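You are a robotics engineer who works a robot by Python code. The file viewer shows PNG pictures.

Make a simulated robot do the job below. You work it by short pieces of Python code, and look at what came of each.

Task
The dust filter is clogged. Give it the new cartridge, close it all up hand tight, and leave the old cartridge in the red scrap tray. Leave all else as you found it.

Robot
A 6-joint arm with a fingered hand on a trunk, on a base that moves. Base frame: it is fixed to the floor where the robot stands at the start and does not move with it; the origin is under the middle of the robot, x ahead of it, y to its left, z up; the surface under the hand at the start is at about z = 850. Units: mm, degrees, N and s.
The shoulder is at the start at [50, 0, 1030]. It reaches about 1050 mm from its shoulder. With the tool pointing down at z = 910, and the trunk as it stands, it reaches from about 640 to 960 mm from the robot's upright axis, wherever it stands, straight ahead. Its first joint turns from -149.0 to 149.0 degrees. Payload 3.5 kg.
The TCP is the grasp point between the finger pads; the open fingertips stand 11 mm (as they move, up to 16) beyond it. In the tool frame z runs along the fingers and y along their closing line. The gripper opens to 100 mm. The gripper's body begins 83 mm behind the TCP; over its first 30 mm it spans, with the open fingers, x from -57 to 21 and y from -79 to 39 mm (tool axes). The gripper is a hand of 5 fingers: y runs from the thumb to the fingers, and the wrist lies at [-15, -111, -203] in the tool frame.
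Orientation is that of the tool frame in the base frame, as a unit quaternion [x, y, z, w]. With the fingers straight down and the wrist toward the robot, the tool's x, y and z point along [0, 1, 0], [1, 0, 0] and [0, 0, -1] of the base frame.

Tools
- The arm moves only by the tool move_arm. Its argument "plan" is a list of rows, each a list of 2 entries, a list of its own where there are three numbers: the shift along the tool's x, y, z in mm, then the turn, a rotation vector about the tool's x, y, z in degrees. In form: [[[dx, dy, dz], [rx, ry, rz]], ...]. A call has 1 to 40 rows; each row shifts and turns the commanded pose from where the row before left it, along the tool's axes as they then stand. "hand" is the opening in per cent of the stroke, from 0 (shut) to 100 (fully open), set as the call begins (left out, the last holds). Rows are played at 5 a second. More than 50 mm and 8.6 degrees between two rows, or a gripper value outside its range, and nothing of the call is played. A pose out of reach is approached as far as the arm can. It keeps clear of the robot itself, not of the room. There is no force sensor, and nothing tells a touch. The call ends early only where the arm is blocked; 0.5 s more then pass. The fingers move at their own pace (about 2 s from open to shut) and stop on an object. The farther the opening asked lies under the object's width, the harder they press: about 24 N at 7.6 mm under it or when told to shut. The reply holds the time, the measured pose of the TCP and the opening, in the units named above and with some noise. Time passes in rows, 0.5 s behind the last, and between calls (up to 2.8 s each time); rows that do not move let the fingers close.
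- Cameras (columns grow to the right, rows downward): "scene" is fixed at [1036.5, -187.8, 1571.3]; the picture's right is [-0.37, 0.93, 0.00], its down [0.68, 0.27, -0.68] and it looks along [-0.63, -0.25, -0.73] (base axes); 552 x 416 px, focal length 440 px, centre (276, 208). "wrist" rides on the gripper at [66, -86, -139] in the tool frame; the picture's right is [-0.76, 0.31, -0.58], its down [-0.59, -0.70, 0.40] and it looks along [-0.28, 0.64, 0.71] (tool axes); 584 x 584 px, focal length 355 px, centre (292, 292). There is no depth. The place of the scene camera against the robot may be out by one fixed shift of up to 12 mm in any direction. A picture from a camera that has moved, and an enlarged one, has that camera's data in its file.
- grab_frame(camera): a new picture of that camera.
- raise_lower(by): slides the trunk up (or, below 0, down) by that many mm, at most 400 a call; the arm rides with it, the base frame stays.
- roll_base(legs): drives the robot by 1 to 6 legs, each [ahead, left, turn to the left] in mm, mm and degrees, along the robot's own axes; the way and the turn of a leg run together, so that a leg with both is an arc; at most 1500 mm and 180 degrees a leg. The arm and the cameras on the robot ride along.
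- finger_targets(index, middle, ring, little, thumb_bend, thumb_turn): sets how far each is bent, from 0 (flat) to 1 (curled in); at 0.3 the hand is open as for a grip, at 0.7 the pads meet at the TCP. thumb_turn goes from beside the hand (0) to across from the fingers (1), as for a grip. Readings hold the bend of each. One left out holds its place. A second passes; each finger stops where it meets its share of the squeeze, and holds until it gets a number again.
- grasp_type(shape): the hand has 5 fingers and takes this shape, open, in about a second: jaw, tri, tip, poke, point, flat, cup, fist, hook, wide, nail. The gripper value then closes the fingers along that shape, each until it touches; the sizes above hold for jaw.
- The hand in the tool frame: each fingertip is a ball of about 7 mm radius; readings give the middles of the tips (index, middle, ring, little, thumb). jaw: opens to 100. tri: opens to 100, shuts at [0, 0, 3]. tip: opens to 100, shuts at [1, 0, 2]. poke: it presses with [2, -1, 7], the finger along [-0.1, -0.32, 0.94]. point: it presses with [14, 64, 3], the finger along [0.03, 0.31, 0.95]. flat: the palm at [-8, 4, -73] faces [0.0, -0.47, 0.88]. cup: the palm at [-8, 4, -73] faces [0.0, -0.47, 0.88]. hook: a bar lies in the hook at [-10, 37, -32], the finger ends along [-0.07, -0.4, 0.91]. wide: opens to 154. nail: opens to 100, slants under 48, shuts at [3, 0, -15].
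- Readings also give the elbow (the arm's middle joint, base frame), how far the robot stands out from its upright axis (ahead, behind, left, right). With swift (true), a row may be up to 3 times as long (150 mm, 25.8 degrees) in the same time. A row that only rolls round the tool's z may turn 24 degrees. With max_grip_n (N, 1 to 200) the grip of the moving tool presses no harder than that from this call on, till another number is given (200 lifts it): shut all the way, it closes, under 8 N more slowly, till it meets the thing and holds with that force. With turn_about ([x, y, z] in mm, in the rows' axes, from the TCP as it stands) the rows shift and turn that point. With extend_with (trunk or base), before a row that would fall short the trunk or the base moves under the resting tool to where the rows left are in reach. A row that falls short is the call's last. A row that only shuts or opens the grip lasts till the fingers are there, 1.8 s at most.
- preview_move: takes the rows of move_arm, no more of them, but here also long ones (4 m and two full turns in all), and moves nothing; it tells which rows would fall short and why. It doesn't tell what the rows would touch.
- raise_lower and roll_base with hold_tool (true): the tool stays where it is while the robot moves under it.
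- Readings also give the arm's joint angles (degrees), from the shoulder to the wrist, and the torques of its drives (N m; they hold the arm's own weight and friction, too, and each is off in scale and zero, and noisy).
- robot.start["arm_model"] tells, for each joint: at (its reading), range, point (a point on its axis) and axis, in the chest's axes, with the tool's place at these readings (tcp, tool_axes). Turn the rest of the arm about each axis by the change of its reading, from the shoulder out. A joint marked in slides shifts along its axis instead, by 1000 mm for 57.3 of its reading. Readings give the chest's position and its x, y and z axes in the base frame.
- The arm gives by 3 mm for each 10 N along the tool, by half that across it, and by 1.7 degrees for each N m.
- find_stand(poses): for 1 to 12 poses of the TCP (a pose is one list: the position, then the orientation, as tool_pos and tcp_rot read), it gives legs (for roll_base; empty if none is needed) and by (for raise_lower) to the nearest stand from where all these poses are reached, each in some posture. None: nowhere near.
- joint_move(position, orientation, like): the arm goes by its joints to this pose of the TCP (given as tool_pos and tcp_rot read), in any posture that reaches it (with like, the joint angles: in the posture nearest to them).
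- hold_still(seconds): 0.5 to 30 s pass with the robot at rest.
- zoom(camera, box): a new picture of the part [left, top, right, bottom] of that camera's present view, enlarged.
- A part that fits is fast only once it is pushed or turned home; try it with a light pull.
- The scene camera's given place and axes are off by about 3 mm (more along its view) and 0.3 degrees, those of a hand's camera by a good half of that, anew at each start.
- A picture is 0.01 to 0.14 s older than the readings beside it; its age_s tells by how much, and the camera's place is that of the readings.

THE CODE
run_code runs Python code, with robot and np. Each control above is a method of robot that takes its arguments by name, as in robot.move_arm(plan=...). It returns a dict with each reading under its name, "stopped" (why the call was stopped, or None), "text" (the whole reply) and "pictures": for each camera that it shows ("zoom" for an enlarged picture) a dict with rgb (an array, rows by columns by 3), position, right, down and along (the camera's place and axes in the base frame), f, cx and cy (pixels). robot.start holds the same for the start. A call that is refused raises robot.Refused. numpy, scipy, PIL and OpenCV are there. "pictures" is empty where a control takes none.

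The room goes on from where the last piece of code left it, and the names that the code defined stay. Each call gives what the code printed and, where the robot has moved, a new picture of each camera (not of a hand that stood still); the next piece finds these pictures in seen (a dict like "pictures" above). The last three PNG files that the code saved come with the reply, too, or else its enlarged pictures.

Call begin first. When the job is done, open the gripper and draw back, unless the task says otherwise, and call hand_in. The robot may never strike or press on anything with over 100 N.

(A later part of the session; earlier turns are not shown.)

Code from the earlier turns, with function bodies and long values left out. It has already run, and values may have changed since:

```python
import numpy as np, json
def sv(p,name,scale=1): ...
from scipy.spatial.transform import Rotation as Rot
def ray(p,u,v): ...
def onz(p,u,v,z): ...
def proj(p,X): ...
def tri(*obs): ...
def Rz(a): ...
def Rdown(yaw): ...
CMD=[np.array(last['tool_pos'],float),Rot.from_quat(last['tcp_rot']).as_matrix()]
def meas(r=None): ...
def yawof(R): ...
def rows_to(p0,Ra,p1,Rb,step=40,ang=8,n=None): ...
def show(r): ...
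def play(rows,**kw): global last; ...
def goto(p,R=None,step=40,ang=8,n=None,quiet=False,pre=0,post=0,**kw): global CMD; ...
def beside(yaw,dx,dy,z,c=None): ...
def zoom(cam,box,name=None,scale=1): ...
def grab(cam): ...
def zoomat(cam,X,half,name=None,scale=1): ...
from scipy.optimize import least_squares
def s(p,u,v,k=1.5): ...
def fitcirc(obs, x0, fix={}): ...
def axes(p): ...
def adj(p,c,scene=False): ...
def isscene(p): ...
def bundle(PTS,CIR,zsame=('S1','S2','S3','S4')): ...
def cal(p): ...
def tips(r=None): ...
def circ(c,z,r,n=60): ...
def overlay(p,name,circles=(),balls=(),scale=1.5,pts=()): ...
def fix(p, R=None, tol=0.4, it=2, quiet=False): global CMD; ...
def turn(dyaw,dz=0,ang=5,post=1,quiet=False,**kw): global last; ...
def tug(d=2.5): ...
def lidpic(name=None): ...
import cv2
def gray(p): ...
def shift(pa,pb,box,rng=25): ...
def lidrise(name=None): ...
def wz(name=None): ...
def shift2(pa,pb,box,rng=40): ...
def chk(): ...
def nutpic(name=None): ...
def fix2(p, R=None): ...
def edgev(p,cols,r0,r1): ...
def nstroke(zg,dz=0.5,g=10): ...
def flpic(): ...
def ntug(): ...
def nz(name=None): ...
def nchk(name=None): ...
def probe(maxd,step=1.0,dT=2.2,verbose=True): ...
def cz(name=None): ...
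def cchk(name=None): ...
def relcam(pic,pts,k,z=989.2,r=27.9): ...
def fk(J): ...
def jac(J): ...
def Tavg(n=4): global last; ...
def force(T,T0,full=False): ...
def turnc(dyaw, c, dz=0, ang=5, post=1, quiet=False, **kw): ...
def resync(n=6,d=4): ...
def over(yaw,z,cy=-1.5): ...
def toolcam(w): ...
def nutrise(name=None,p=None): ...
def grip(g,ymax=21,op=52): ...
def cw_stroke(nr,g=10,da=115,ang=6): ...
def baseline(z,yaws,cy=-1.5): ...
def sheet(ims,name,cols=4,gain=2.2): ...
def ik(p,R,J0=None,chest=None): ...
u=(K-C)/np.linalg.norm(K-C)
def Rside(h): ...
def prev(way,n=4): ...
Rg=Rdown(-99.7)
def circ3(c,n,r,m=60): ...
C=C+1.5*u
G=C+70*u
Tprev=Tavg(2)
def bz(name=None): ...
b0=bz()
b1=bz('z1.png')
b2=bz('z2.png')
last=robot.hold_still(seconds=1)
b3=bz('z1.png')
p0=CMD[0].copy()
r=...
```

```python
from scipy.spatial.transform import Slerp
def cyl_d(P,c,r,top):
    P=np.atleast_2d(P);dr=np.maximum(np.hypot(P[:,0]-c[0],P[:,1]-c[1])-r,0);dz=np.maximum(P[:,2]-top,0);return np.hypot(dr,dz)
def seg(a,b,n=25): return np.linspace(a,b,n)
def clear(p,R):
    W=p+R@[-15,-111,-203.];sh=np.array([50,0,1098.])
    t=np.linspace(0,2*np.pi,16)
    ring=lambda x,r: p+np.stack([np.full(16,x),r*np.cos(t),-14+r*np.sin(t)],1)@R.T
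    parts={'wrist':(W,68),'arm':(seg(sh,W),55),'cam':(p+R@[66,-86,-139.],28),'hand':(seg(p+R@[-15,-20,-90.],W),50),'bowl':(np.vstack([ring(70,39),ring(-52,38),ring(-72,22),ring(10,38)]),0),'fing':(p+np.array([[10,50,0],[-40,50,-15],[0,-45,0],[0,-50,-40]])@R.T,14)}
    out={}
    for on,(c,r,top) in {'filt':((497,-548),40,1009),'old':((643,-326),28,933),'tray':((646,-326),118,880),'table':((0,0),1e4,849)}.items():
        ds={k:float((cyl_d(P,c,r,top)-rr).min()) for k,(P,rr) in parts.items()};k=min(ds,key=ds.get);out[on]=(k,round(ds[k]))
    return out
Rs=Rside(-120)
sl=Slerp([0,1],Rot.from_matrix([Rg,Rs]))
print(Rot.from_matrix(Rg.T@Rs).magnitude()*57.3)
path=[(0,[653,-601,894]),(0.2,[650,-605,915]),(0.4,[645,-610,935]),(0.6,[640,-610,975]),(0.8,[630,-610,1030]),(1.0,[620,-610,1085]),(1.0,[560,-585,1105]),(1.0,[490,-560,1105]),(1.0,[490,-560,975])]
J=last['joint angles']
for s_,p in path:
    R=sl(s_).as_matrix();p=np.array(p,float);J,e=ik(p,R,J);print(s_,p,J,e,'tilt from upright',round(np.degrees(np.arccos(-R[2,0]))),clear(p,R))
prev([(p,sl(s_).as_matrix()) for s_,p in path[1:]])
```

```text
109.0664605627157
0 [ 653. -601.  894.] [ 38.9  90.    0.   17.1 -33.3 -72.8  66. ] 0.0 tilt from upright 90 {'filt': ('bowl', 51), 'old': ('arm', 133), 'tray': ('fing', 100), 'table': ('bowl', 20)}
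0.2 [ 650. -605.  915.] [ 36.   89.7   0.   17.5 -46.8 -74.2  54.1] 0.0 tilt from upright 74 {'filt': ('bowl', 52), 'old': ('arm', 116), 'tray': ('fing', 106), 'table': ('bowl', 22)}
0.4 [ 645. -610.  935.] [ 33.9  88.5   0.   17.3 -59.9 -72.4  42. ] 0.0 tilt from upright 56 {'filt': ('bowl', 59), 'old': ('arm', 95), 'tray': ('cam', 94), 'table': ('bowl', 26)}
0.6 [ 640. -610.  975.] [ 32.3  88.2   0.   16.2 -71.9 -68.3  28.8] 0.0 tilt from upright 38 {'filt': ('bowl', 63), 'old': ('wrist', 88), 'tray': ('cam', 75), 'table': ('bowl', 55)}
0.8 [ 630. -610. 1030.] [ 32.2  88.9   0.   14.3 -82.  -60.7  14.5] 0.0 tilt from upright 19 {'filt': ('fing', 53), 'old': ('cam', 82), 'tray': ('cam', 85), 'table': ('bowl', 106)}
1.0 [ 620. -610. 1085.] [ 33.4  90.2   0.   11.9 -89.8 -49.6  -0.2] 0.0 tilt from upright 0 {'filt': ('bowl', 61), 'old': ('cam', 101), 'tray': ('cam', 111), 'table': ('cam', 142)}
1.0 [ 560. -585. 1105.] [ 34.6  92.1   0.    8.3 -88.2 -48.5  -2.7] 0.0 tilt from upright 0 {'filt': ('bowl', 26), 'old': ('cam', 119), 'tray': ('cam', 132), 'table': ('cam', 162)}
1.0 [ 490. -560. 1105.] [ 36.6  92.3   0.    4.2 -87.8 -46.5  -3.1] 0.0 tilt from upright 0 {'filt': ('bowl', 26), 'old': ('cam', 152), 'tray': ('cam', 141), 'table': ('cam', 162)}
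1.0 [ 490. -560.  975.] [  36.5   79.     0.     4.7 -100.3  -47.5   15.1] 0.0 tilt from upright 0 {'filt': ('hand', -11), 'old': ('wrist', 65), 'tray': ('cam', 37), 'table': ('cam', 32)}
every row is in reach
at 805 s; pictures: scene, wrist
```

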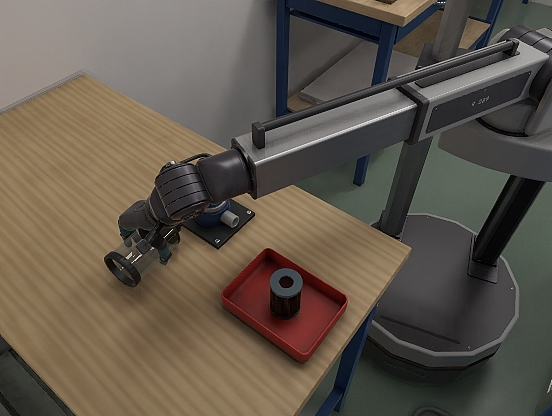

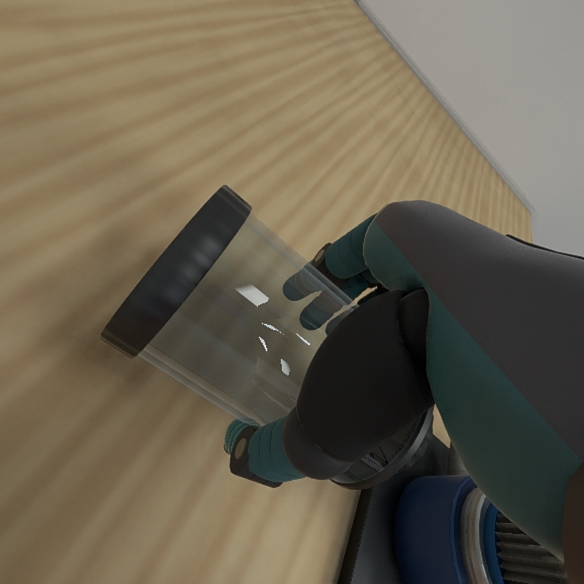

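```python
path=[(0.2,[648,-608,912]),(0.4,[640,-620,930]),(0.6,[632,-640,945]),(0.8,[625,-665,960]),(1.0,[620,-685,968])]
J=last['joint angles'];good=True
for s_,p in path:
    R=sl(s_).as_matrix();p=np.array(p,float);J,e=ik(p,R,J);cl=clear(p,R);print(s_,J,e,cl)
    good&=min(v[1] for v in cl.values())>15 and J[3]<18.7
prev([(p,sl(s_).as_matrix()) for s_,p in path])
BB=(60,30,350,350)
def bchk(name=None):
    w=bz(name);s_=shift2(b3,w,BB,40);print('  slip',s_,last['fingertips']);return abs(s_[0])+abs(s_[1])
if good:
    for s_,p in path:
        r=goto(p,sl(s_).as_matrix(),step=8,ang=2.5,post=1)
        if bchk('z1.png')>12 or r['stopped']: break
a=zoomat('scene',CMD[0],70,'z2.png',1.8)
```

```text
0.2 [ 36.3  89.5   0.   17.6 -46.8 -73.9  54. ] 0.0 {'filt': ('bowl', 51), 'old': ('arm', 115), 'tray': ('fing', 108), 'table': ('bowl', 19)}
0.4 [ 34.7  88.1   0.   17.4 -59.9 -71.5  41.9] 0.0 {'filt': ('bowl', 60), 'old': ('arm', 93), 'tray': ('cam', 92), 'table': ('bowl', 21)}
0.6 [ 34.5  86.    0.   16.9 -72.6 -65.5  30.4] 0.0 {'filt': ('bowl', 70), 'old': ('arm', 68), 'tray': ('cam', 58), 'table': ('bowl', 25)}
0.8 [ 35.9  83.7   0.   16.  -85.2 -56.4  20.1] 0.0 {'filt': ('fing', 74), 'old': ('arm', 50), 'tray': ('cam', 42), 'table': ('bowl', 36)}
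1.0 [ 38.3  81.1   0.   14.9 -98.9 -45.3  12.6] 0.0 {'filt': ('wrist', 51), 'old': ('wrist', 45), 'tray': ('wrist', 36), 'table': ('cam', 25)}
every row is in reach
t=807.3 pos=[ 649.7 -607.9  913.4] yaw=-87.5 tilt=18.4 open=69.4 stop=None J=[36.2, 89.6, 0.0, 17.6, -46.4, -74.2, 54.1] T=[0.42, 22.78, -0.23, -0.02, -1.24, 0.32, 0.02]
  slip (0, 0, 0.872) [[5.8, 44.4, 3.6], [-10.7, 35.3, 4.3], [-26.6, 37.6, 1.4], [-43.0, 41.8, -15.0], [1.5, -40.3, 2.5]]
t=809.5 pos=[ 640.9 -619.5  932.1] yaw=-72.7 tilt=37.4 open=69.4 stop=None J=[34.5, 88.2, 0.0, 17.5, -60.0, -71.6, 42.1] T=[0.41, 22.68, -0.27, -0.65, -1.49, 0.29, 0.07]
  slip (0, -2, 0.713) [[5.8, 44.4, 3.6], [-10.7, 35.3, 4.3], [-26.6, 37.6, 1.4], [-43.0, 41.8, -15.0], [1.5, -40.3, 2.5]]
t=811.8 pos=[ 633.7 -639.2  945.7] yaw=-57.4 tilt=55.9 open=69.4 stop=None J=[34.3, 86.0, 0.0, 17.0, -72.7, -66.0, 30.7] T=[0.6, 21.98, -0.18, -2.03, -1.53, 0.1, 0.0]
  slip (-1, -2, 0.706) [[5.8, 44.4, 3.6], [-10.7, 35.3, 4.3], [-26.6, 37.6, 1.4], [-43.1, 40.4, -15.0], [1.5, -40.3, 2.5]]
t=814.1 pos=[ 625.3 -664.8  960.5] yaw=-42.5 tilt=73.4 open=69.4 stop=None J=[35.7, 83.7, 0.0, 16.2, -85.2, -56.9, 20.3] T=[0.52, 22.73, -0.31, -3.26, -1.4, -0.09, 0.02]
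  slip (-2, -2, 0.689) [[5.8, 44.4, 3.6], [-10.4, 35.1, 3.9], [-26.6, 37.6, 1.4], [-43.1, 40.4, -15.0], [1.5, -40.3, 2.5]]
t=816.3 pos=[ 621.6 -685.9  969.3] yaw=-30.2 tilt=90.1 open=69.3 stop=None J=[38.1, 81.2, 0.0, 15.1, -99.1, -45.8, 12.8] T=[0.35, 22.07, -0.63, -4.51, -1.03, -0.37, 0.01]
  slip (1, -7, 0.711) [[5.8, 44.4, 3.6], [-10.4, 35.1, 3.9], [-26.6, 37.6, 1.4], [-43.1, 40.4, -15.0], [1.3, -38.9, 2.3]]
at 816 s; pictures: scene, wrist, z1.png, z2.png
```

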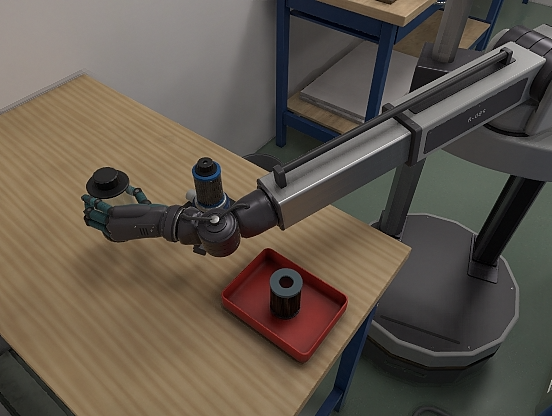

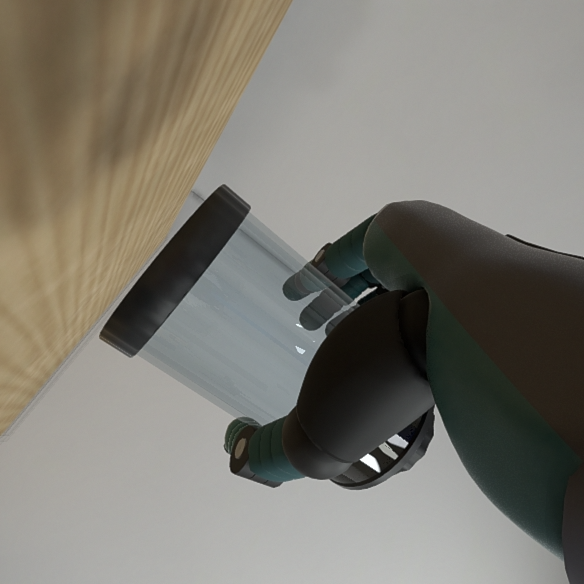

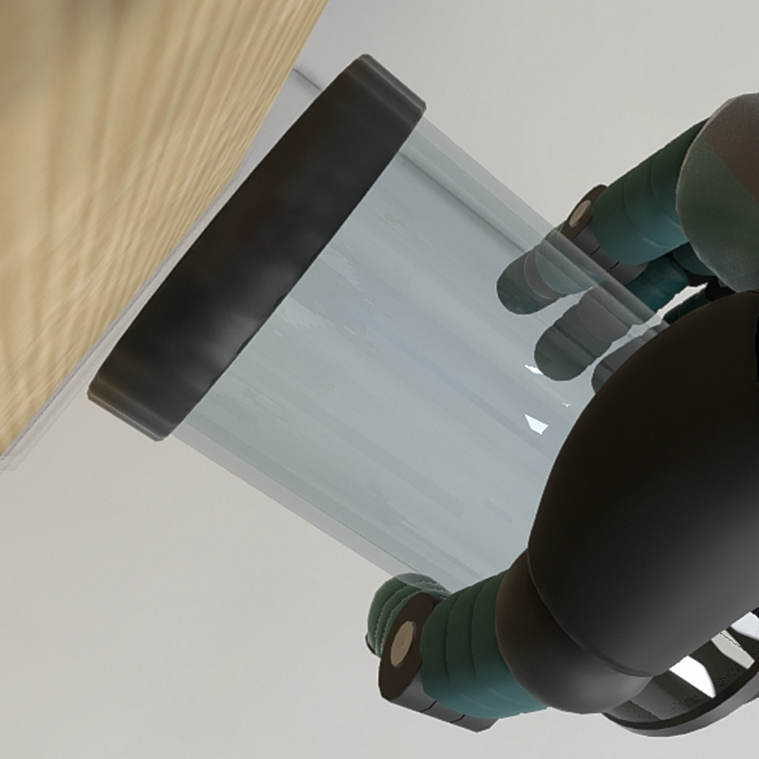

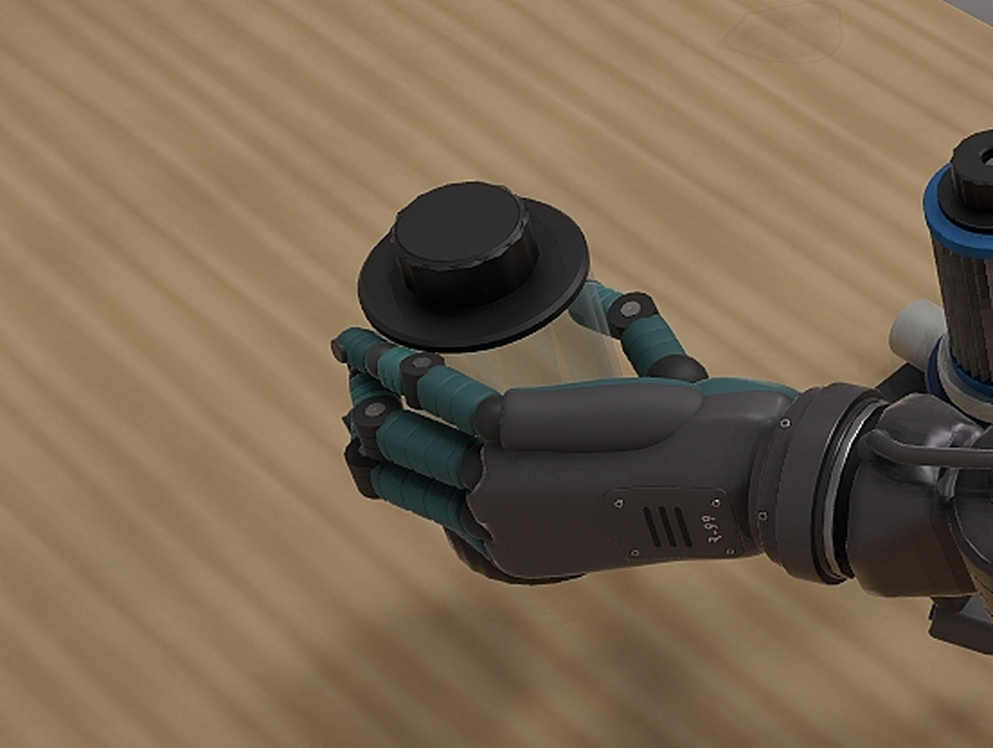

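```python
r=goto([610,-665,1040],step=8,post=1);bchk()
r=goto([575,-625,1103],step=8,post=2);bchk()
print(clear(*CMD))
wB=zoom('wrist',[80,165,400,505],'z1.png',1.6)
aB=zoomat('scene',CMD[0]+[0,0,0],60,'z2.png',1.8)
PB=meas()
```

```text
t=818.8 pos=[ 611.2 -665.3 1040.6] yaw=-30.2 tilt=90.0 open=69.3 stop=None J=[37.4, 86.5, 0.0, 13.4, -93.7, -45.9, 5.2] T=[0.26, 20.64, -0.54, -2.31, -1.27, -0.16, 0.07]
  slip (1, -7, 0.711) [[5.8, 44.4, 3.6], [-10.4, 35.1, 3.9], [-26.6, 37.6, 1.4], [-43.1, 40.4, -15.0], [1.3, -38.9, 2.3]]
t=821.5 pos=[ 574.6 -624.7 1104.1] yaw=-30.2 tilt=90.0 open=69.3 stop=None J=[36.5, 91.8, 0.0, 10.4, -88.7, -46.7, -2.0] T=[0.11, 19.42, 0.03, 0.99, -1.32, -0.02, 0.01]
  slip (1, -7, 0.725) [[5.8, 44.4, 3.6], [-10.4, 35.1, 3.9], [-26.6, 37.6, 1.4], [-43.1, 40.4, -15.0], [1.3, -38.9, 2.3]]
{'filt': ('bowl', 37), 'old': ('wrist', 128), 'tray': ('cam', 133), 'table': ('cam', 160)}
at 822 s; pictures: scene, wrist, z1.png, z2.png
```

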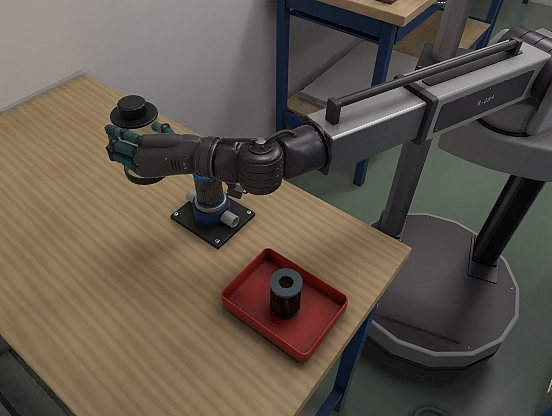

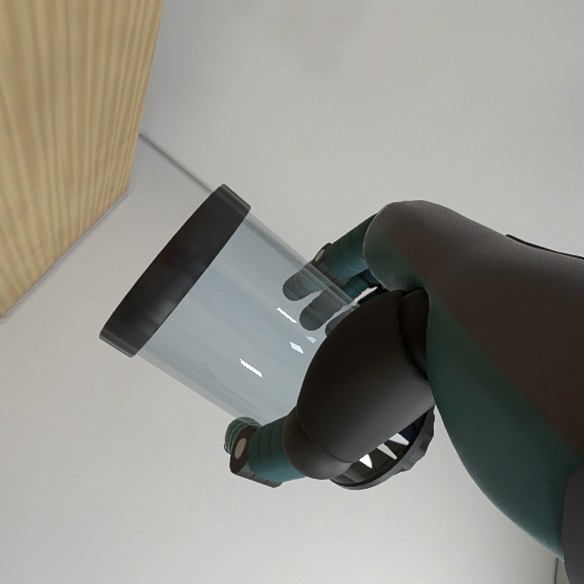

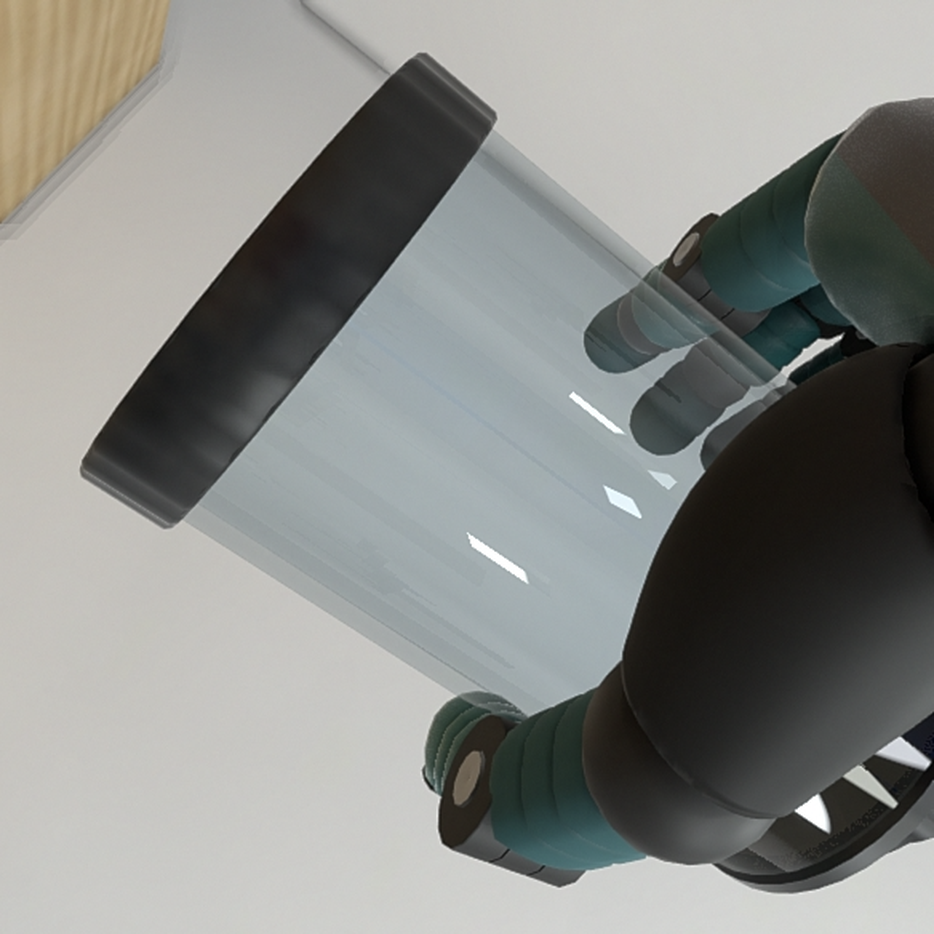

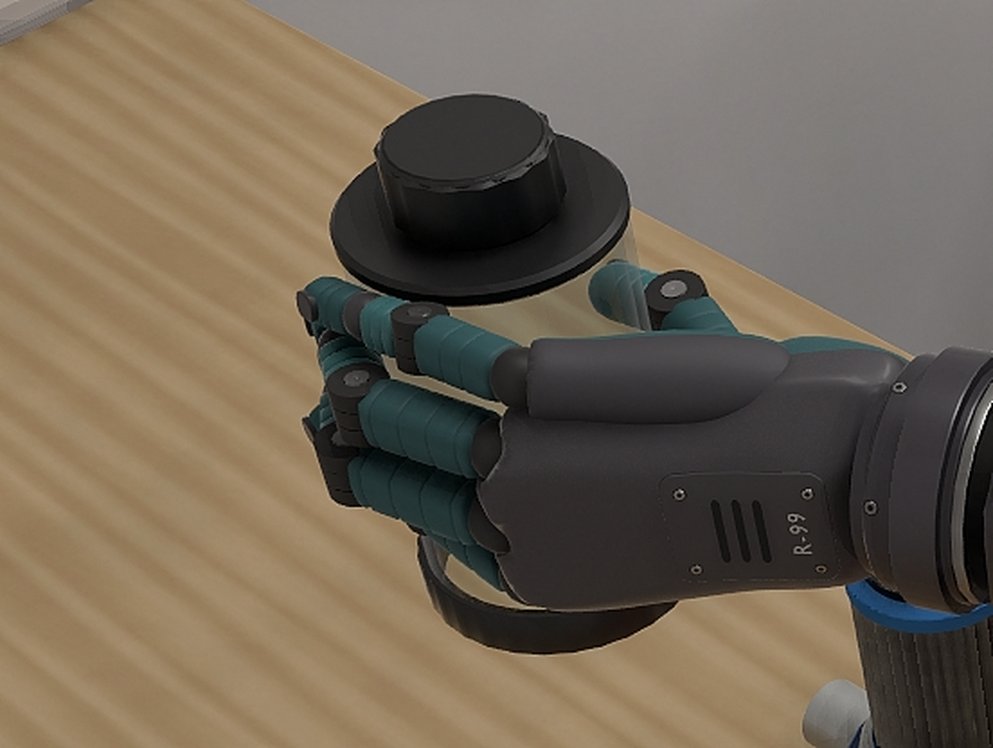

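```python
from scipy.spatial import ConvexHull
def hull_d(P2,pts):
    h=ConvexHull(P2);E=h.equations
    return (np.array(pts,float)@E[:,:2].T+E[:,2]).max(1)
def curve_d(P2,pts):
    return hull_d(P2,pts)
def bowlmodel(x):
    c=x[:3];n=np.array([x[3],x[4],1.]);n/=np.linalg.norm(n);return c,n
qw,qa=cal(wB),cal(aB)
g=gray(wB);m=(g<95).astype(np.uint8);m[:,320:]=0;m[340:]=0
m=cv2.morphologyEx(m,cv2.MORPH_CLOSE,np.ones((7,7),np.uint8));m=cv2.morphologyEx(m,cv2.MORPH_OPEN,np.ones((5,5),np.uint8))
cs_,_=cv2.findContours(m,cv2.RETR_EXTERNAL,cv2.CHAIN_APPROX_NONE);cn=max(cs_,key=len)[::12,0]+0.5
def resb(x,verbose=False):
    c,n=bowlmodel(x);rc,hc,rt=x[5:8];dw=x[8:11];out=[]
    q=dict(qw);q['position']=qw['position']+dw
    ci=lambda h,r: circ3(c+h*n,n,r,90)[:-1]
    parts=[]
    parts.append(hull_d(proj(q,np.vstack([ci(0,rc),ci(hc,rc)])),cn)/3.3*0.5)
    parts.append(hull_d(proj(q,np.vstack([ci(10,rt),ci(119,rt)]))*1.6,[(497,130),(660,262),(786,375),(183,522),(320,607),(455,692)])/5)
    parts.append(hull_d(proj(q,np.vstack([ci(119,37),ci(122.5,37)]))*1.6,[(718,868),(785,892),(850,878),(900,848)])/4)
    parts.append(hull_d(proj(qa,ci(143,19.3))*1.8,[(383,148),(465,97),(545,128),(465,177),(410,168),(525,158)])/4)
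    parts.append(hull_d(proj(qa,np.vstack([ci(119,37),ci(122.5,37)]))*1.8,[(330,225),(630,205),(470,304),(360,280),(590,270),(590,146),(350,183)])/4)
    parts.append(hull_d(proj(qa,np.vstack([ci(0,rc),ci(hc,rc)]))*1.8,[(418,560),(445,625),(545,654),(630,635),(675,603)])/4)
    if verbose:
        for p_ in parts: print(np.round(p_[:12],1))
    return np.r_[np.concatenate(parts)/0.4,(rc-38)/1,(hc-14)/2,(rt-36)/1,dw/1.0]
p,R=PB;x0=np.r_[p+R@[70,0,-14.],0,0,38,14,36,0,0,0]
o=least_squares(resb,x0,x_scale=[1,1,1,.01,.01,1,1,1,1,1,1]);x=o.x;resb(x,True)
sd=np.sqrt(np.diag(np.linalg.inv(o.jac.T@o.jac)))
c,n=bowlmodel(x);print('c',c,'tilt deg',np.degrees(x[3:5]),x[5:],'sd',sd[:3],np.degrees(sd[3:5]))
cT=R.T@(c-p-x[8:11]);nT=R.T@n;print('tool',cT,nT, 'cmd',CMD[0],p)
```

```text
[-0.1 -0.1  0.   0.1 -0.1 -0.   0.  -0.  -0.1 -0.1 -0.1 -0. ]
[-0.2  0.7 -0.2  0.4 -0.2 -0.5]
[ 0.6 -0.3 -0.2  0.3]
[ 0.5 -0.7  0.3 -0.6 -1.1 -0.2]
[ 0.  -0.2  0.2  0.4  0.7 -0.7 -0.8]
[-0.   0.2 -0.5 -0.4 -0.5]
c [ 581.65 -617.18 1034.71] tilt deg [-1.44  1.5 ] [38.29 13.92 36.87  1.51 -1.51 -1.93] sd [0.54 0.57 0.54] [0.1  0.17]
tool [ 67.46  -0.09 -10.57] [-1.   -0.03 -0.01] cmd [ 575. -625. 1103.] [ 574.6 -624.7 1104.1]
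at 822 s; pictures: none, as the robot has not moved
```

```python
offT=CMD[1].T@(c-CMD[0]);print(offT)
ax_=np.cross(n,[0,0,1.]);Q=Rot.from_rotvec(ax_/np.linalg.norm(ax_)*np.arccos(n[2])).as_matrix()
Rv=Q@CMD[1]
FA=np.array([497,-548.3,0.])
def collar_at(xy,z): return np.array([xy[0],xy[1],z])-Rv@offT
goto(collar_at(c,1035),Rv,ang=1,step=5,quiet=True)
goto(collar_at(FA,1032),step=8,post=1);bchk()
goto(collar_at(FA,997),step=5,post=2);bchk()
wB=zoom('wrist',[0,90,340,430]);overlay(wB,'z1.png',[circ(FA,989.2,28),circ(FA,997,38.3),circ(FA,1011,38.3)],(),1.6)
aB=zoom('scene',[135,95,295,235]);overlay(aB,'z2.png',[circ(FA,989.2,28),circ(FA,997,38.3),circ(FA,997+143,19.3),circ(FA,997+123,36.3)],(),1.8)
```

```text
[ 68.29   1.85 -10.09]
t=825.6 pos=[ 491.1 -556.1 1100. ] yaw=-30.2 tilt=89.1 open=69.3 stop=None J=[36.0, 92.5, 0.0, 4.3, -85.4, -47.4, -6.0] T=[-0.07, 16.34, -0.17, 0.67, -1.32, 0.06, 0.07]
  slip (12, -22, 0.515) [[5.8, 44.4, 3.6], [-10.4, 35.1, 3.9], [-26.6, 37.6, 1.4], [-43.1, 40.4, -15.0], [1.3, -38.9, 2.3]]
t=827.5 pos=[ 491.3 -557.1 1065.4] yaw=-30.2 tilt=89.1 open=69.3 stop=None J=[36.0, 88.8, 0.0, 4.3, -88.7, -47.2, -1.0] T=[0.36, 17.88, -0.38, -0.36, -1.16, 0.0, -0.01]
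  slip (16, -30, 0.19) [[5.8, 44.4, 3.6], [-10.4, 35.1, 3.9], [-26.6, 37.6, 1.4], [-43.1, 40.4, -15.0], [1.3, -38.9, 2.3]]
at 828 s; pictures: scene, wrist, z1.png, z2.png
```

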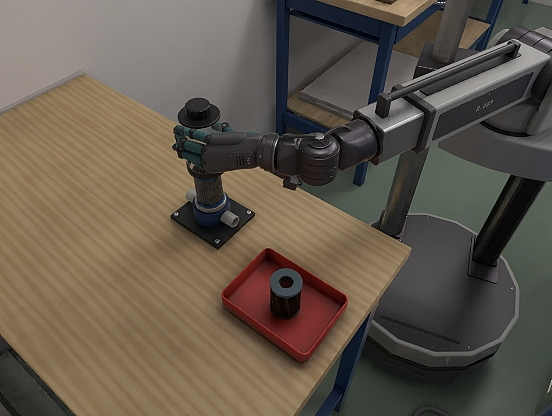

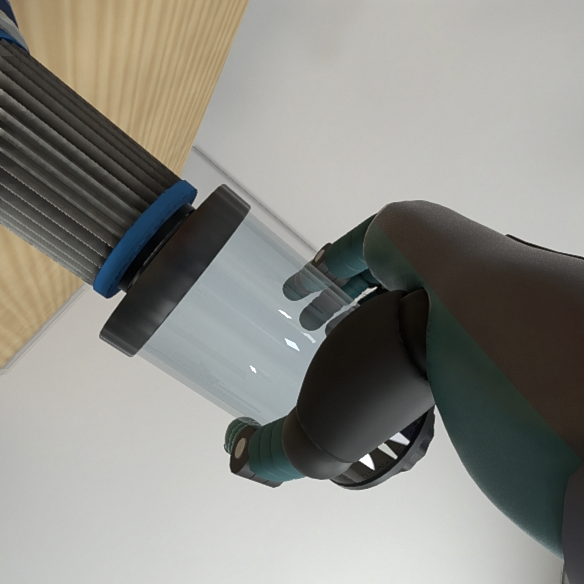

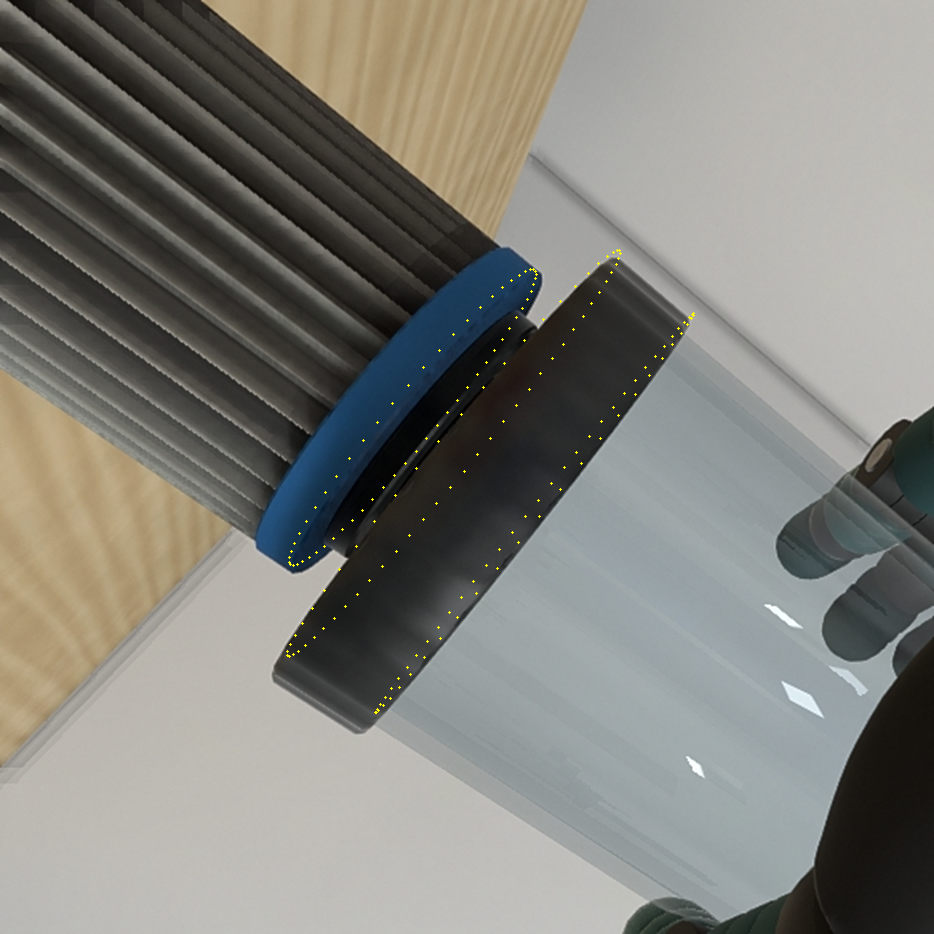

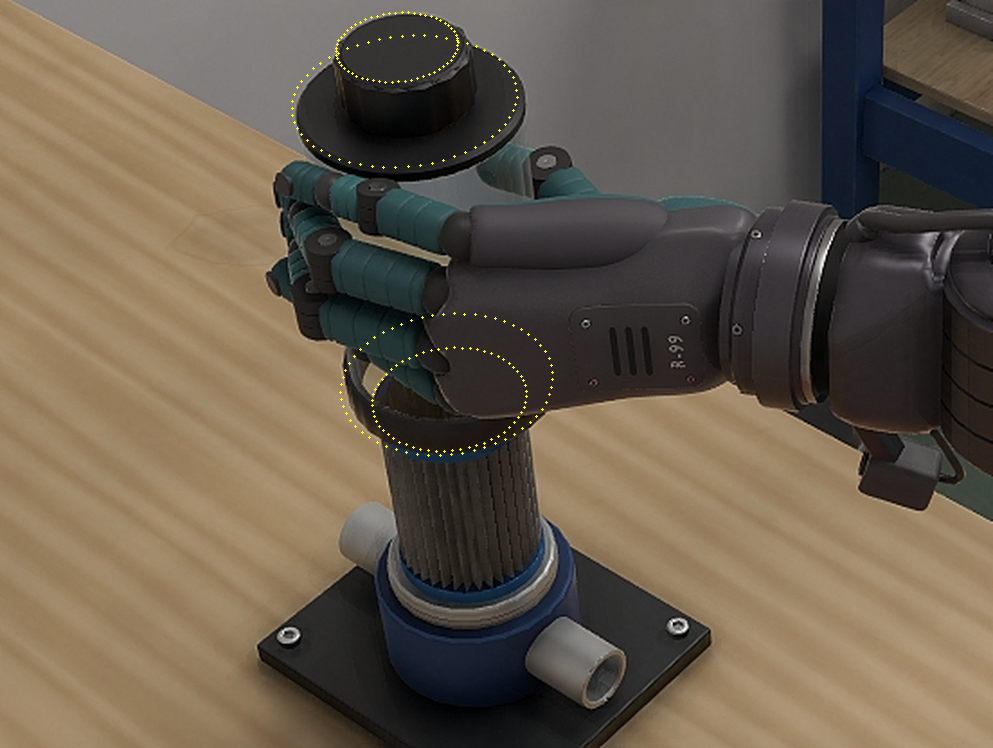

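```python
cxy=FA[:2]+[1.8,-0.9]
goto(collar_at(cxy,997),post=1,quiet=True)
Tp=Tavg(2)
for z in (990,983,970,955,940,925,916):
    r=goto(collar_at(cxy,z),step=4,post=1,quiet=True);T=np.mean([r['joint torques'],Tavg(1)],0);f=force(T,Tp);Tp=T
    print(z,last['tool_pos'],T,'df',f)
    if r['stopped'] or f[2]>3: print('contact?');break
print(clear(*CMD))
wB=zoom('wrist',[0,90,340,430]);overlay(wB,'z1.png',[circ(FA,909.5,32.5),circ(FA,899.6,38),circ(FA,z,38.3),circ(FA,z+14,38.3)],(),1.6)
aB=zoom('scene',[150,125,280,245]);overlay(aB,'z2.png',[circ(FA,909.5,32.5),circ(FA,z,38.3),circ(FA,z+143,19.3),circ(FA,z+123,36.3)],(),1.8)
```

```text
990 [492.3, -559.1, 1058.8] [ 0.27 17.02 -0.36 -0.96 -1.22 -0.01  0.01] df [ 0.19 -0.    0.08]
983 [494.0, -557.4, 1051.3] [ 0.39 16.89 -0.21 -1.56 -1.25 -0.02  0.01] df [ 0.18 -0.39 -0.07]
970 [494.3, -557.4, 1038.2] [ 0.6  16.8  -0.17 -2.15 -1.21 -0.02  0.04] df [ 0.16 -0.31  0.15]
955 [492.8, -558.0, 1024.1] [ 0.33 17.   -0.29 -3.01 -1.25 -0.12  0.03] df [ 0.36 -0.99 -0.32]
940 [493.5, -558.1, 1008.7] [ 0.35 16.73 -0.18 -4.   -1.25 -0.18  0.  ] df [ 0.39 -0.82 -0.04]
925 [493.3, -557.7, 994.8] [ 0.31 17.04  0.09 -4.73 -1.16 -0.3   0.  ] df [ 0.48 -0.66  0.14]
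916 [495.7, -557.5, 985.4] [ 0.35 17.15 -0.3  -4.71 -1.22 -0.33  0.  ] df [ 0.08  0.11 -0.27]
{'filt': ('fing', -10), 'old': ('wrist', 68), 'tray': ('cam', 41), 'table': ('cam', 46)}
at 840 s; pictures: scene, wrist, z1.png, z2.png
```

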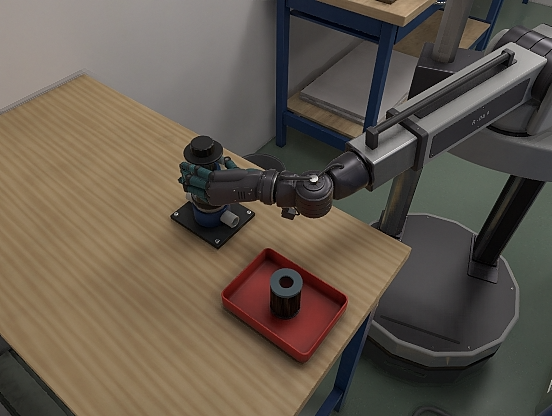

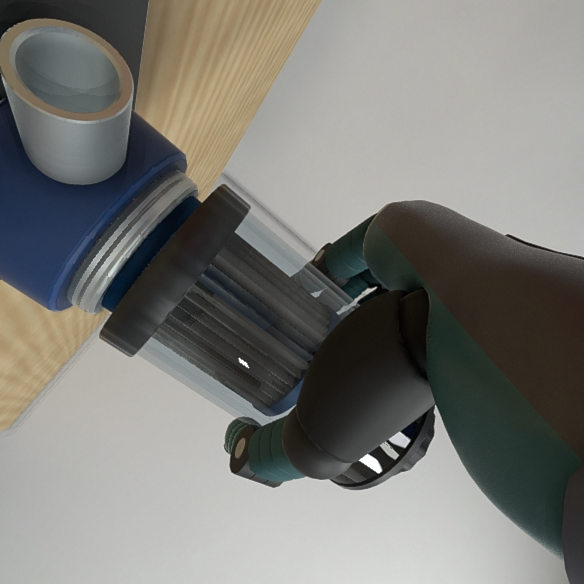

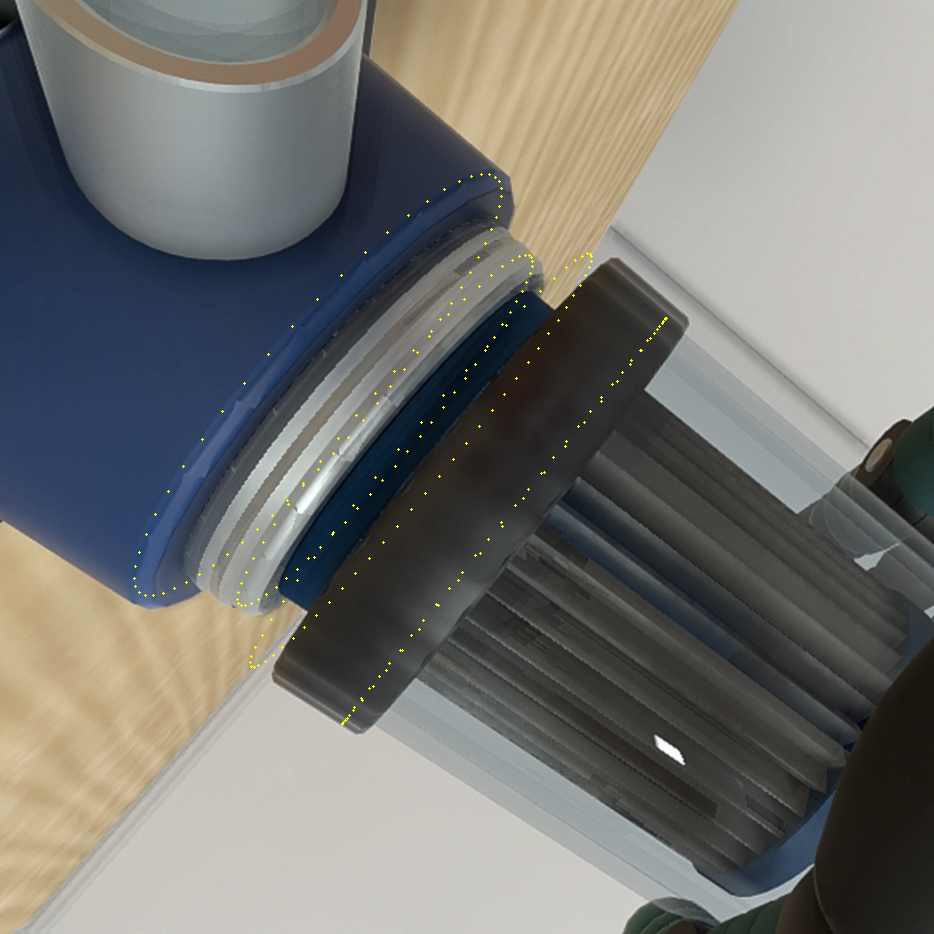

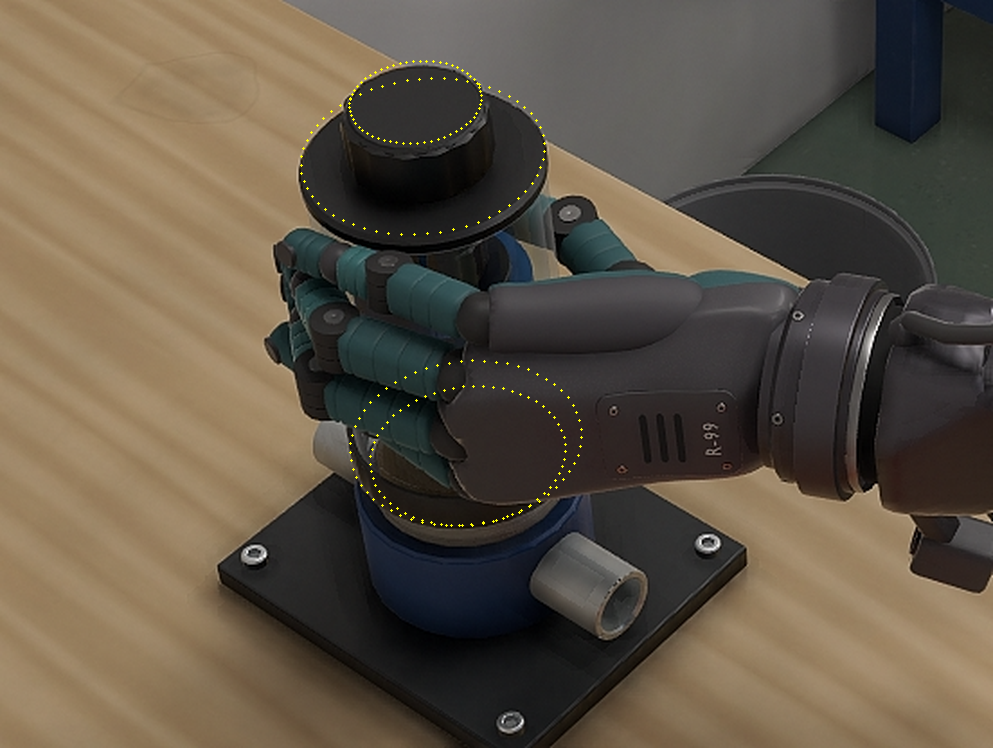

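```python
T0=Tavg(4);z=916
for i in range(16):
    r=goto(CMD[0]+[0,0,-1],post=1,quiet=True);z-=1
    T=np.mean([r['joint torques'],Tavg(2)],0)-np.array([0,0,0,-0.055,0,-0.004,0])*(916-z);f=force(T,T0)
    print(z,last['tool_pos'],f)
    if f[2]>2.8: break
    if np.hypot(f[0],f[1])>1.2: goto(CMD[0]+np.array([f[0],f[1],0])*0.2,quiet=True)
wB=zoom('wrist',[0,90,340,430],'z1.png',1.6)
aB=zoom('scene',[150,125,280,245]);overlay(aB,'z2.png',[circ(FA,1042.4+6,19.3),circ(FA,1023.1+6,36.3)],(),1.8)
print(lidrise())
```

```text
915 [493.5, -556.8, 985.5] [0.12 0.31 0.02]
914 [494.1, -557.8, 984.4] [-0.03  0.3  -0.02]
913 [493.0, -556.9, 983.2] [-0.04 -0.38 -0.06]
912 [493.2, -557.5, 981.2] [-0.13  0.03 -0.04]
911 [495.2, -557.0, 980.5] [-0.07  0.17  0.07]
910 [495.4, -556.9, 980.1] [-0.    0.4   0.03]
909 [495.2, -557.1, 978.1] [-0.04  0.26  0.22]
908 [492.9, -556.5, 976.8] [-0.04 -0.31  0.1 ]
907 [492.9, -556.8, 977.3] [-0.13 -0.64  0.27]
906 [492.0, -559.0, 975.6] [-2.78 -2.78  1.68]
905 [491.8, -557.9, 974.6] [-1.96 -0.98  3.87]
(np.float64(5.06), (np.int64(-1), -12.45, 0.801))
at 860 s; pictures: scene, wrist, z1.png, z2.png
```

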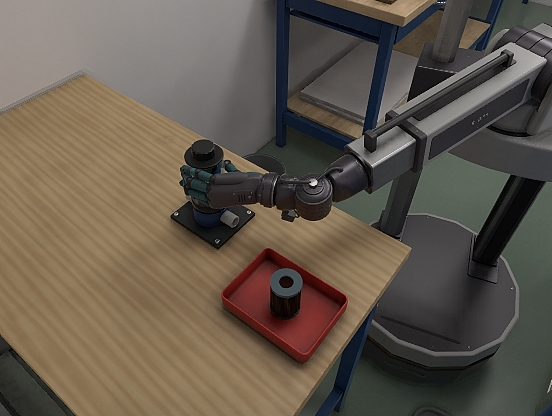

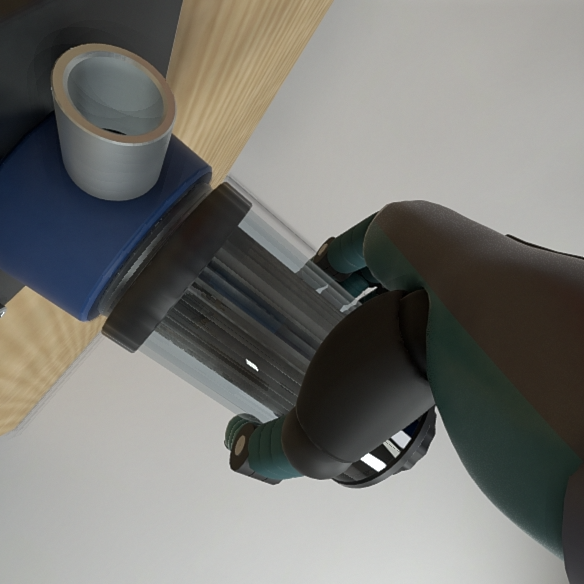

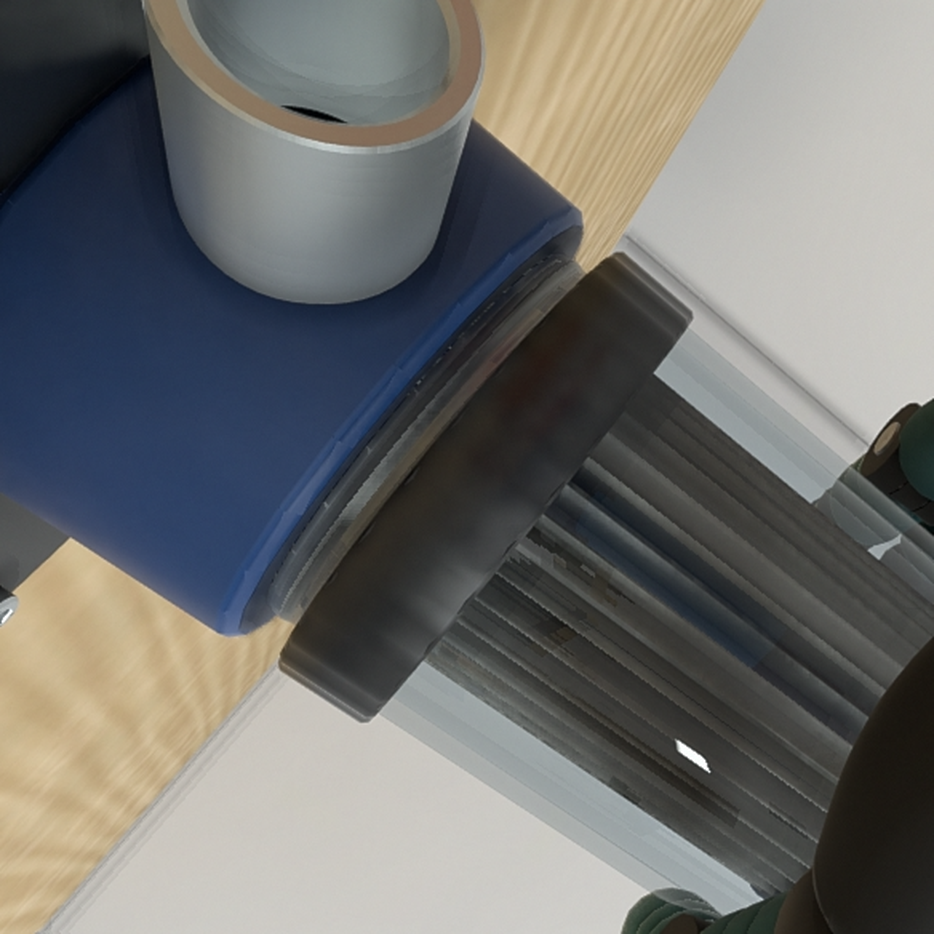

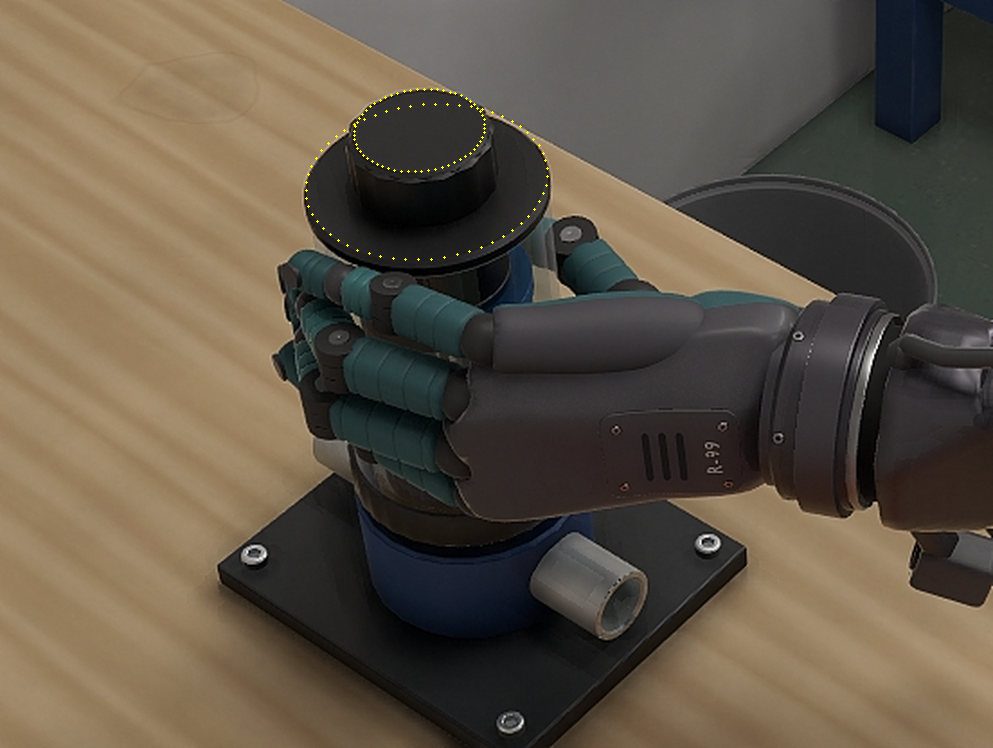

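```python
piv=CMD[1].T@(np.array([FA[0],FA[1],CMD[0][2]])-meas()[0]*[1,1,0]-[0,0,CMD[0][2]]);print(piv)
piv=np.array([0,offT[1]-1.5,offT[2]+0.5]);print(piv)
cw_=CMD[0]+CMD[1]@piv
R1=Rz(-12)@CMD[1];p1=cw_-R1@piv;print(clear(p1,R1))
for k in range(3):
    R1=Rz(-4)@CMD[1];r=goto(cw_-R1@piv,R1,ang=1.5,post=1)
print(lidrise())
r=goto(CMD[0]+[0,0,0.7],hand=100,post=6);print(r['fingertips'])
print(lidrise('z1.png'))
zt_=CMD[1][:,2]*[1,1,0]
goto(CMD[0]-zt_*22+[0,0,5],step=5,post=1)
goto(CMD[0]-zt_*15+[0,0,120],step=10,post=1)
print(lidrise('z2.png'))
```

```text
[  0.12  -0.29 -10.91]
[ 0.    0.35 -9.59]
{'filt': ('fing', -10), 'old': ('wrist', 25), 'tray': ('cam', 13), 'table': ('cam', 35)}
t=860.4 pos=[ 490.6 -557.5  975.6] yaw=-34.2 tilt=89.1 open=67.3 stop=None J=[35.2, 79.9, 0.0, 5.6, -95.4, -52.2, 10.1] T=[-3.37, 14.37, -0.09, -2.82, -0.3, 0.71, 0.29]
t=861.3 pos=[ 490.7 -557.   974.7] yaw=-37.8 tilt=89.1 open=67.0 stop=None J=[34.5, 80.1, 0.0, 6.3, -94.2, -56.5, 9.2] T=[-2.66, 14.55, -0.29, -1.82, -0.3, 0.77, 0.35]
t=862.2 pos=[ 490.4 -557.2  975.2] yaw=-41.8 tilt=89.4 open=67.0 stop=None J=[34.0, 80.3, 0.0, 7.1, -93.4, -60.9, 8.6] T=[-2.44, 17.85, -0.47, 0.11, -1.2, 0.95, 0.26]
(np.float64(4.92), (np.int64(-1), -12.12, 0.913))
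t=865.0 pos=[ 491.5 -556.6  976.8] yaw=-42.3 tilt=89.4 open=99.9 stop=None J=[33.7, 80.4, 0.0, 7.2, -93.2, -61.7, 8.7] T=[0.53, 16.78, -0.05, -5.18, -1.12, -0.18, 0.12]
[[5.8, 55.5, 0.2], [-11.2, 56.6, 4.2], [-27.8, 56.8, 0.4], [-42.4, 54.2, -20.1], [0.0, -57.4, 3.1]]
(np.float64(4.88), (np.int64(-1), -12.02, 0.95))
t=866.3 pos=[ 506.9 -540.5  980. ] yaw=-42.0 tilt=89.4 open=99.9 stop=None J=[31.7, 80.9, 0.0, 7.4, -92.6, -63.6, 8.0] T=[0.5, 17.11, -0.7, -4.76, -1.12, -0.25, 0.02]
t=869.5 pos=[ 514.3 -529.9 1101. ] yaw=-42.2 tilt=89.3 open=99.9 stop=None J=[30.4, 92.3, 0.0, 7.1, -87.0, -65.0, -4.6] T=[0.2, 16.47, -0.12, 0.49, -1.27, 0.08, 0.07]
(np.float64(-4.53), (np.int64(6), 11.16, 0.213))
at 869 s; pictures: scene, wrist, z1.png, z2.png
```

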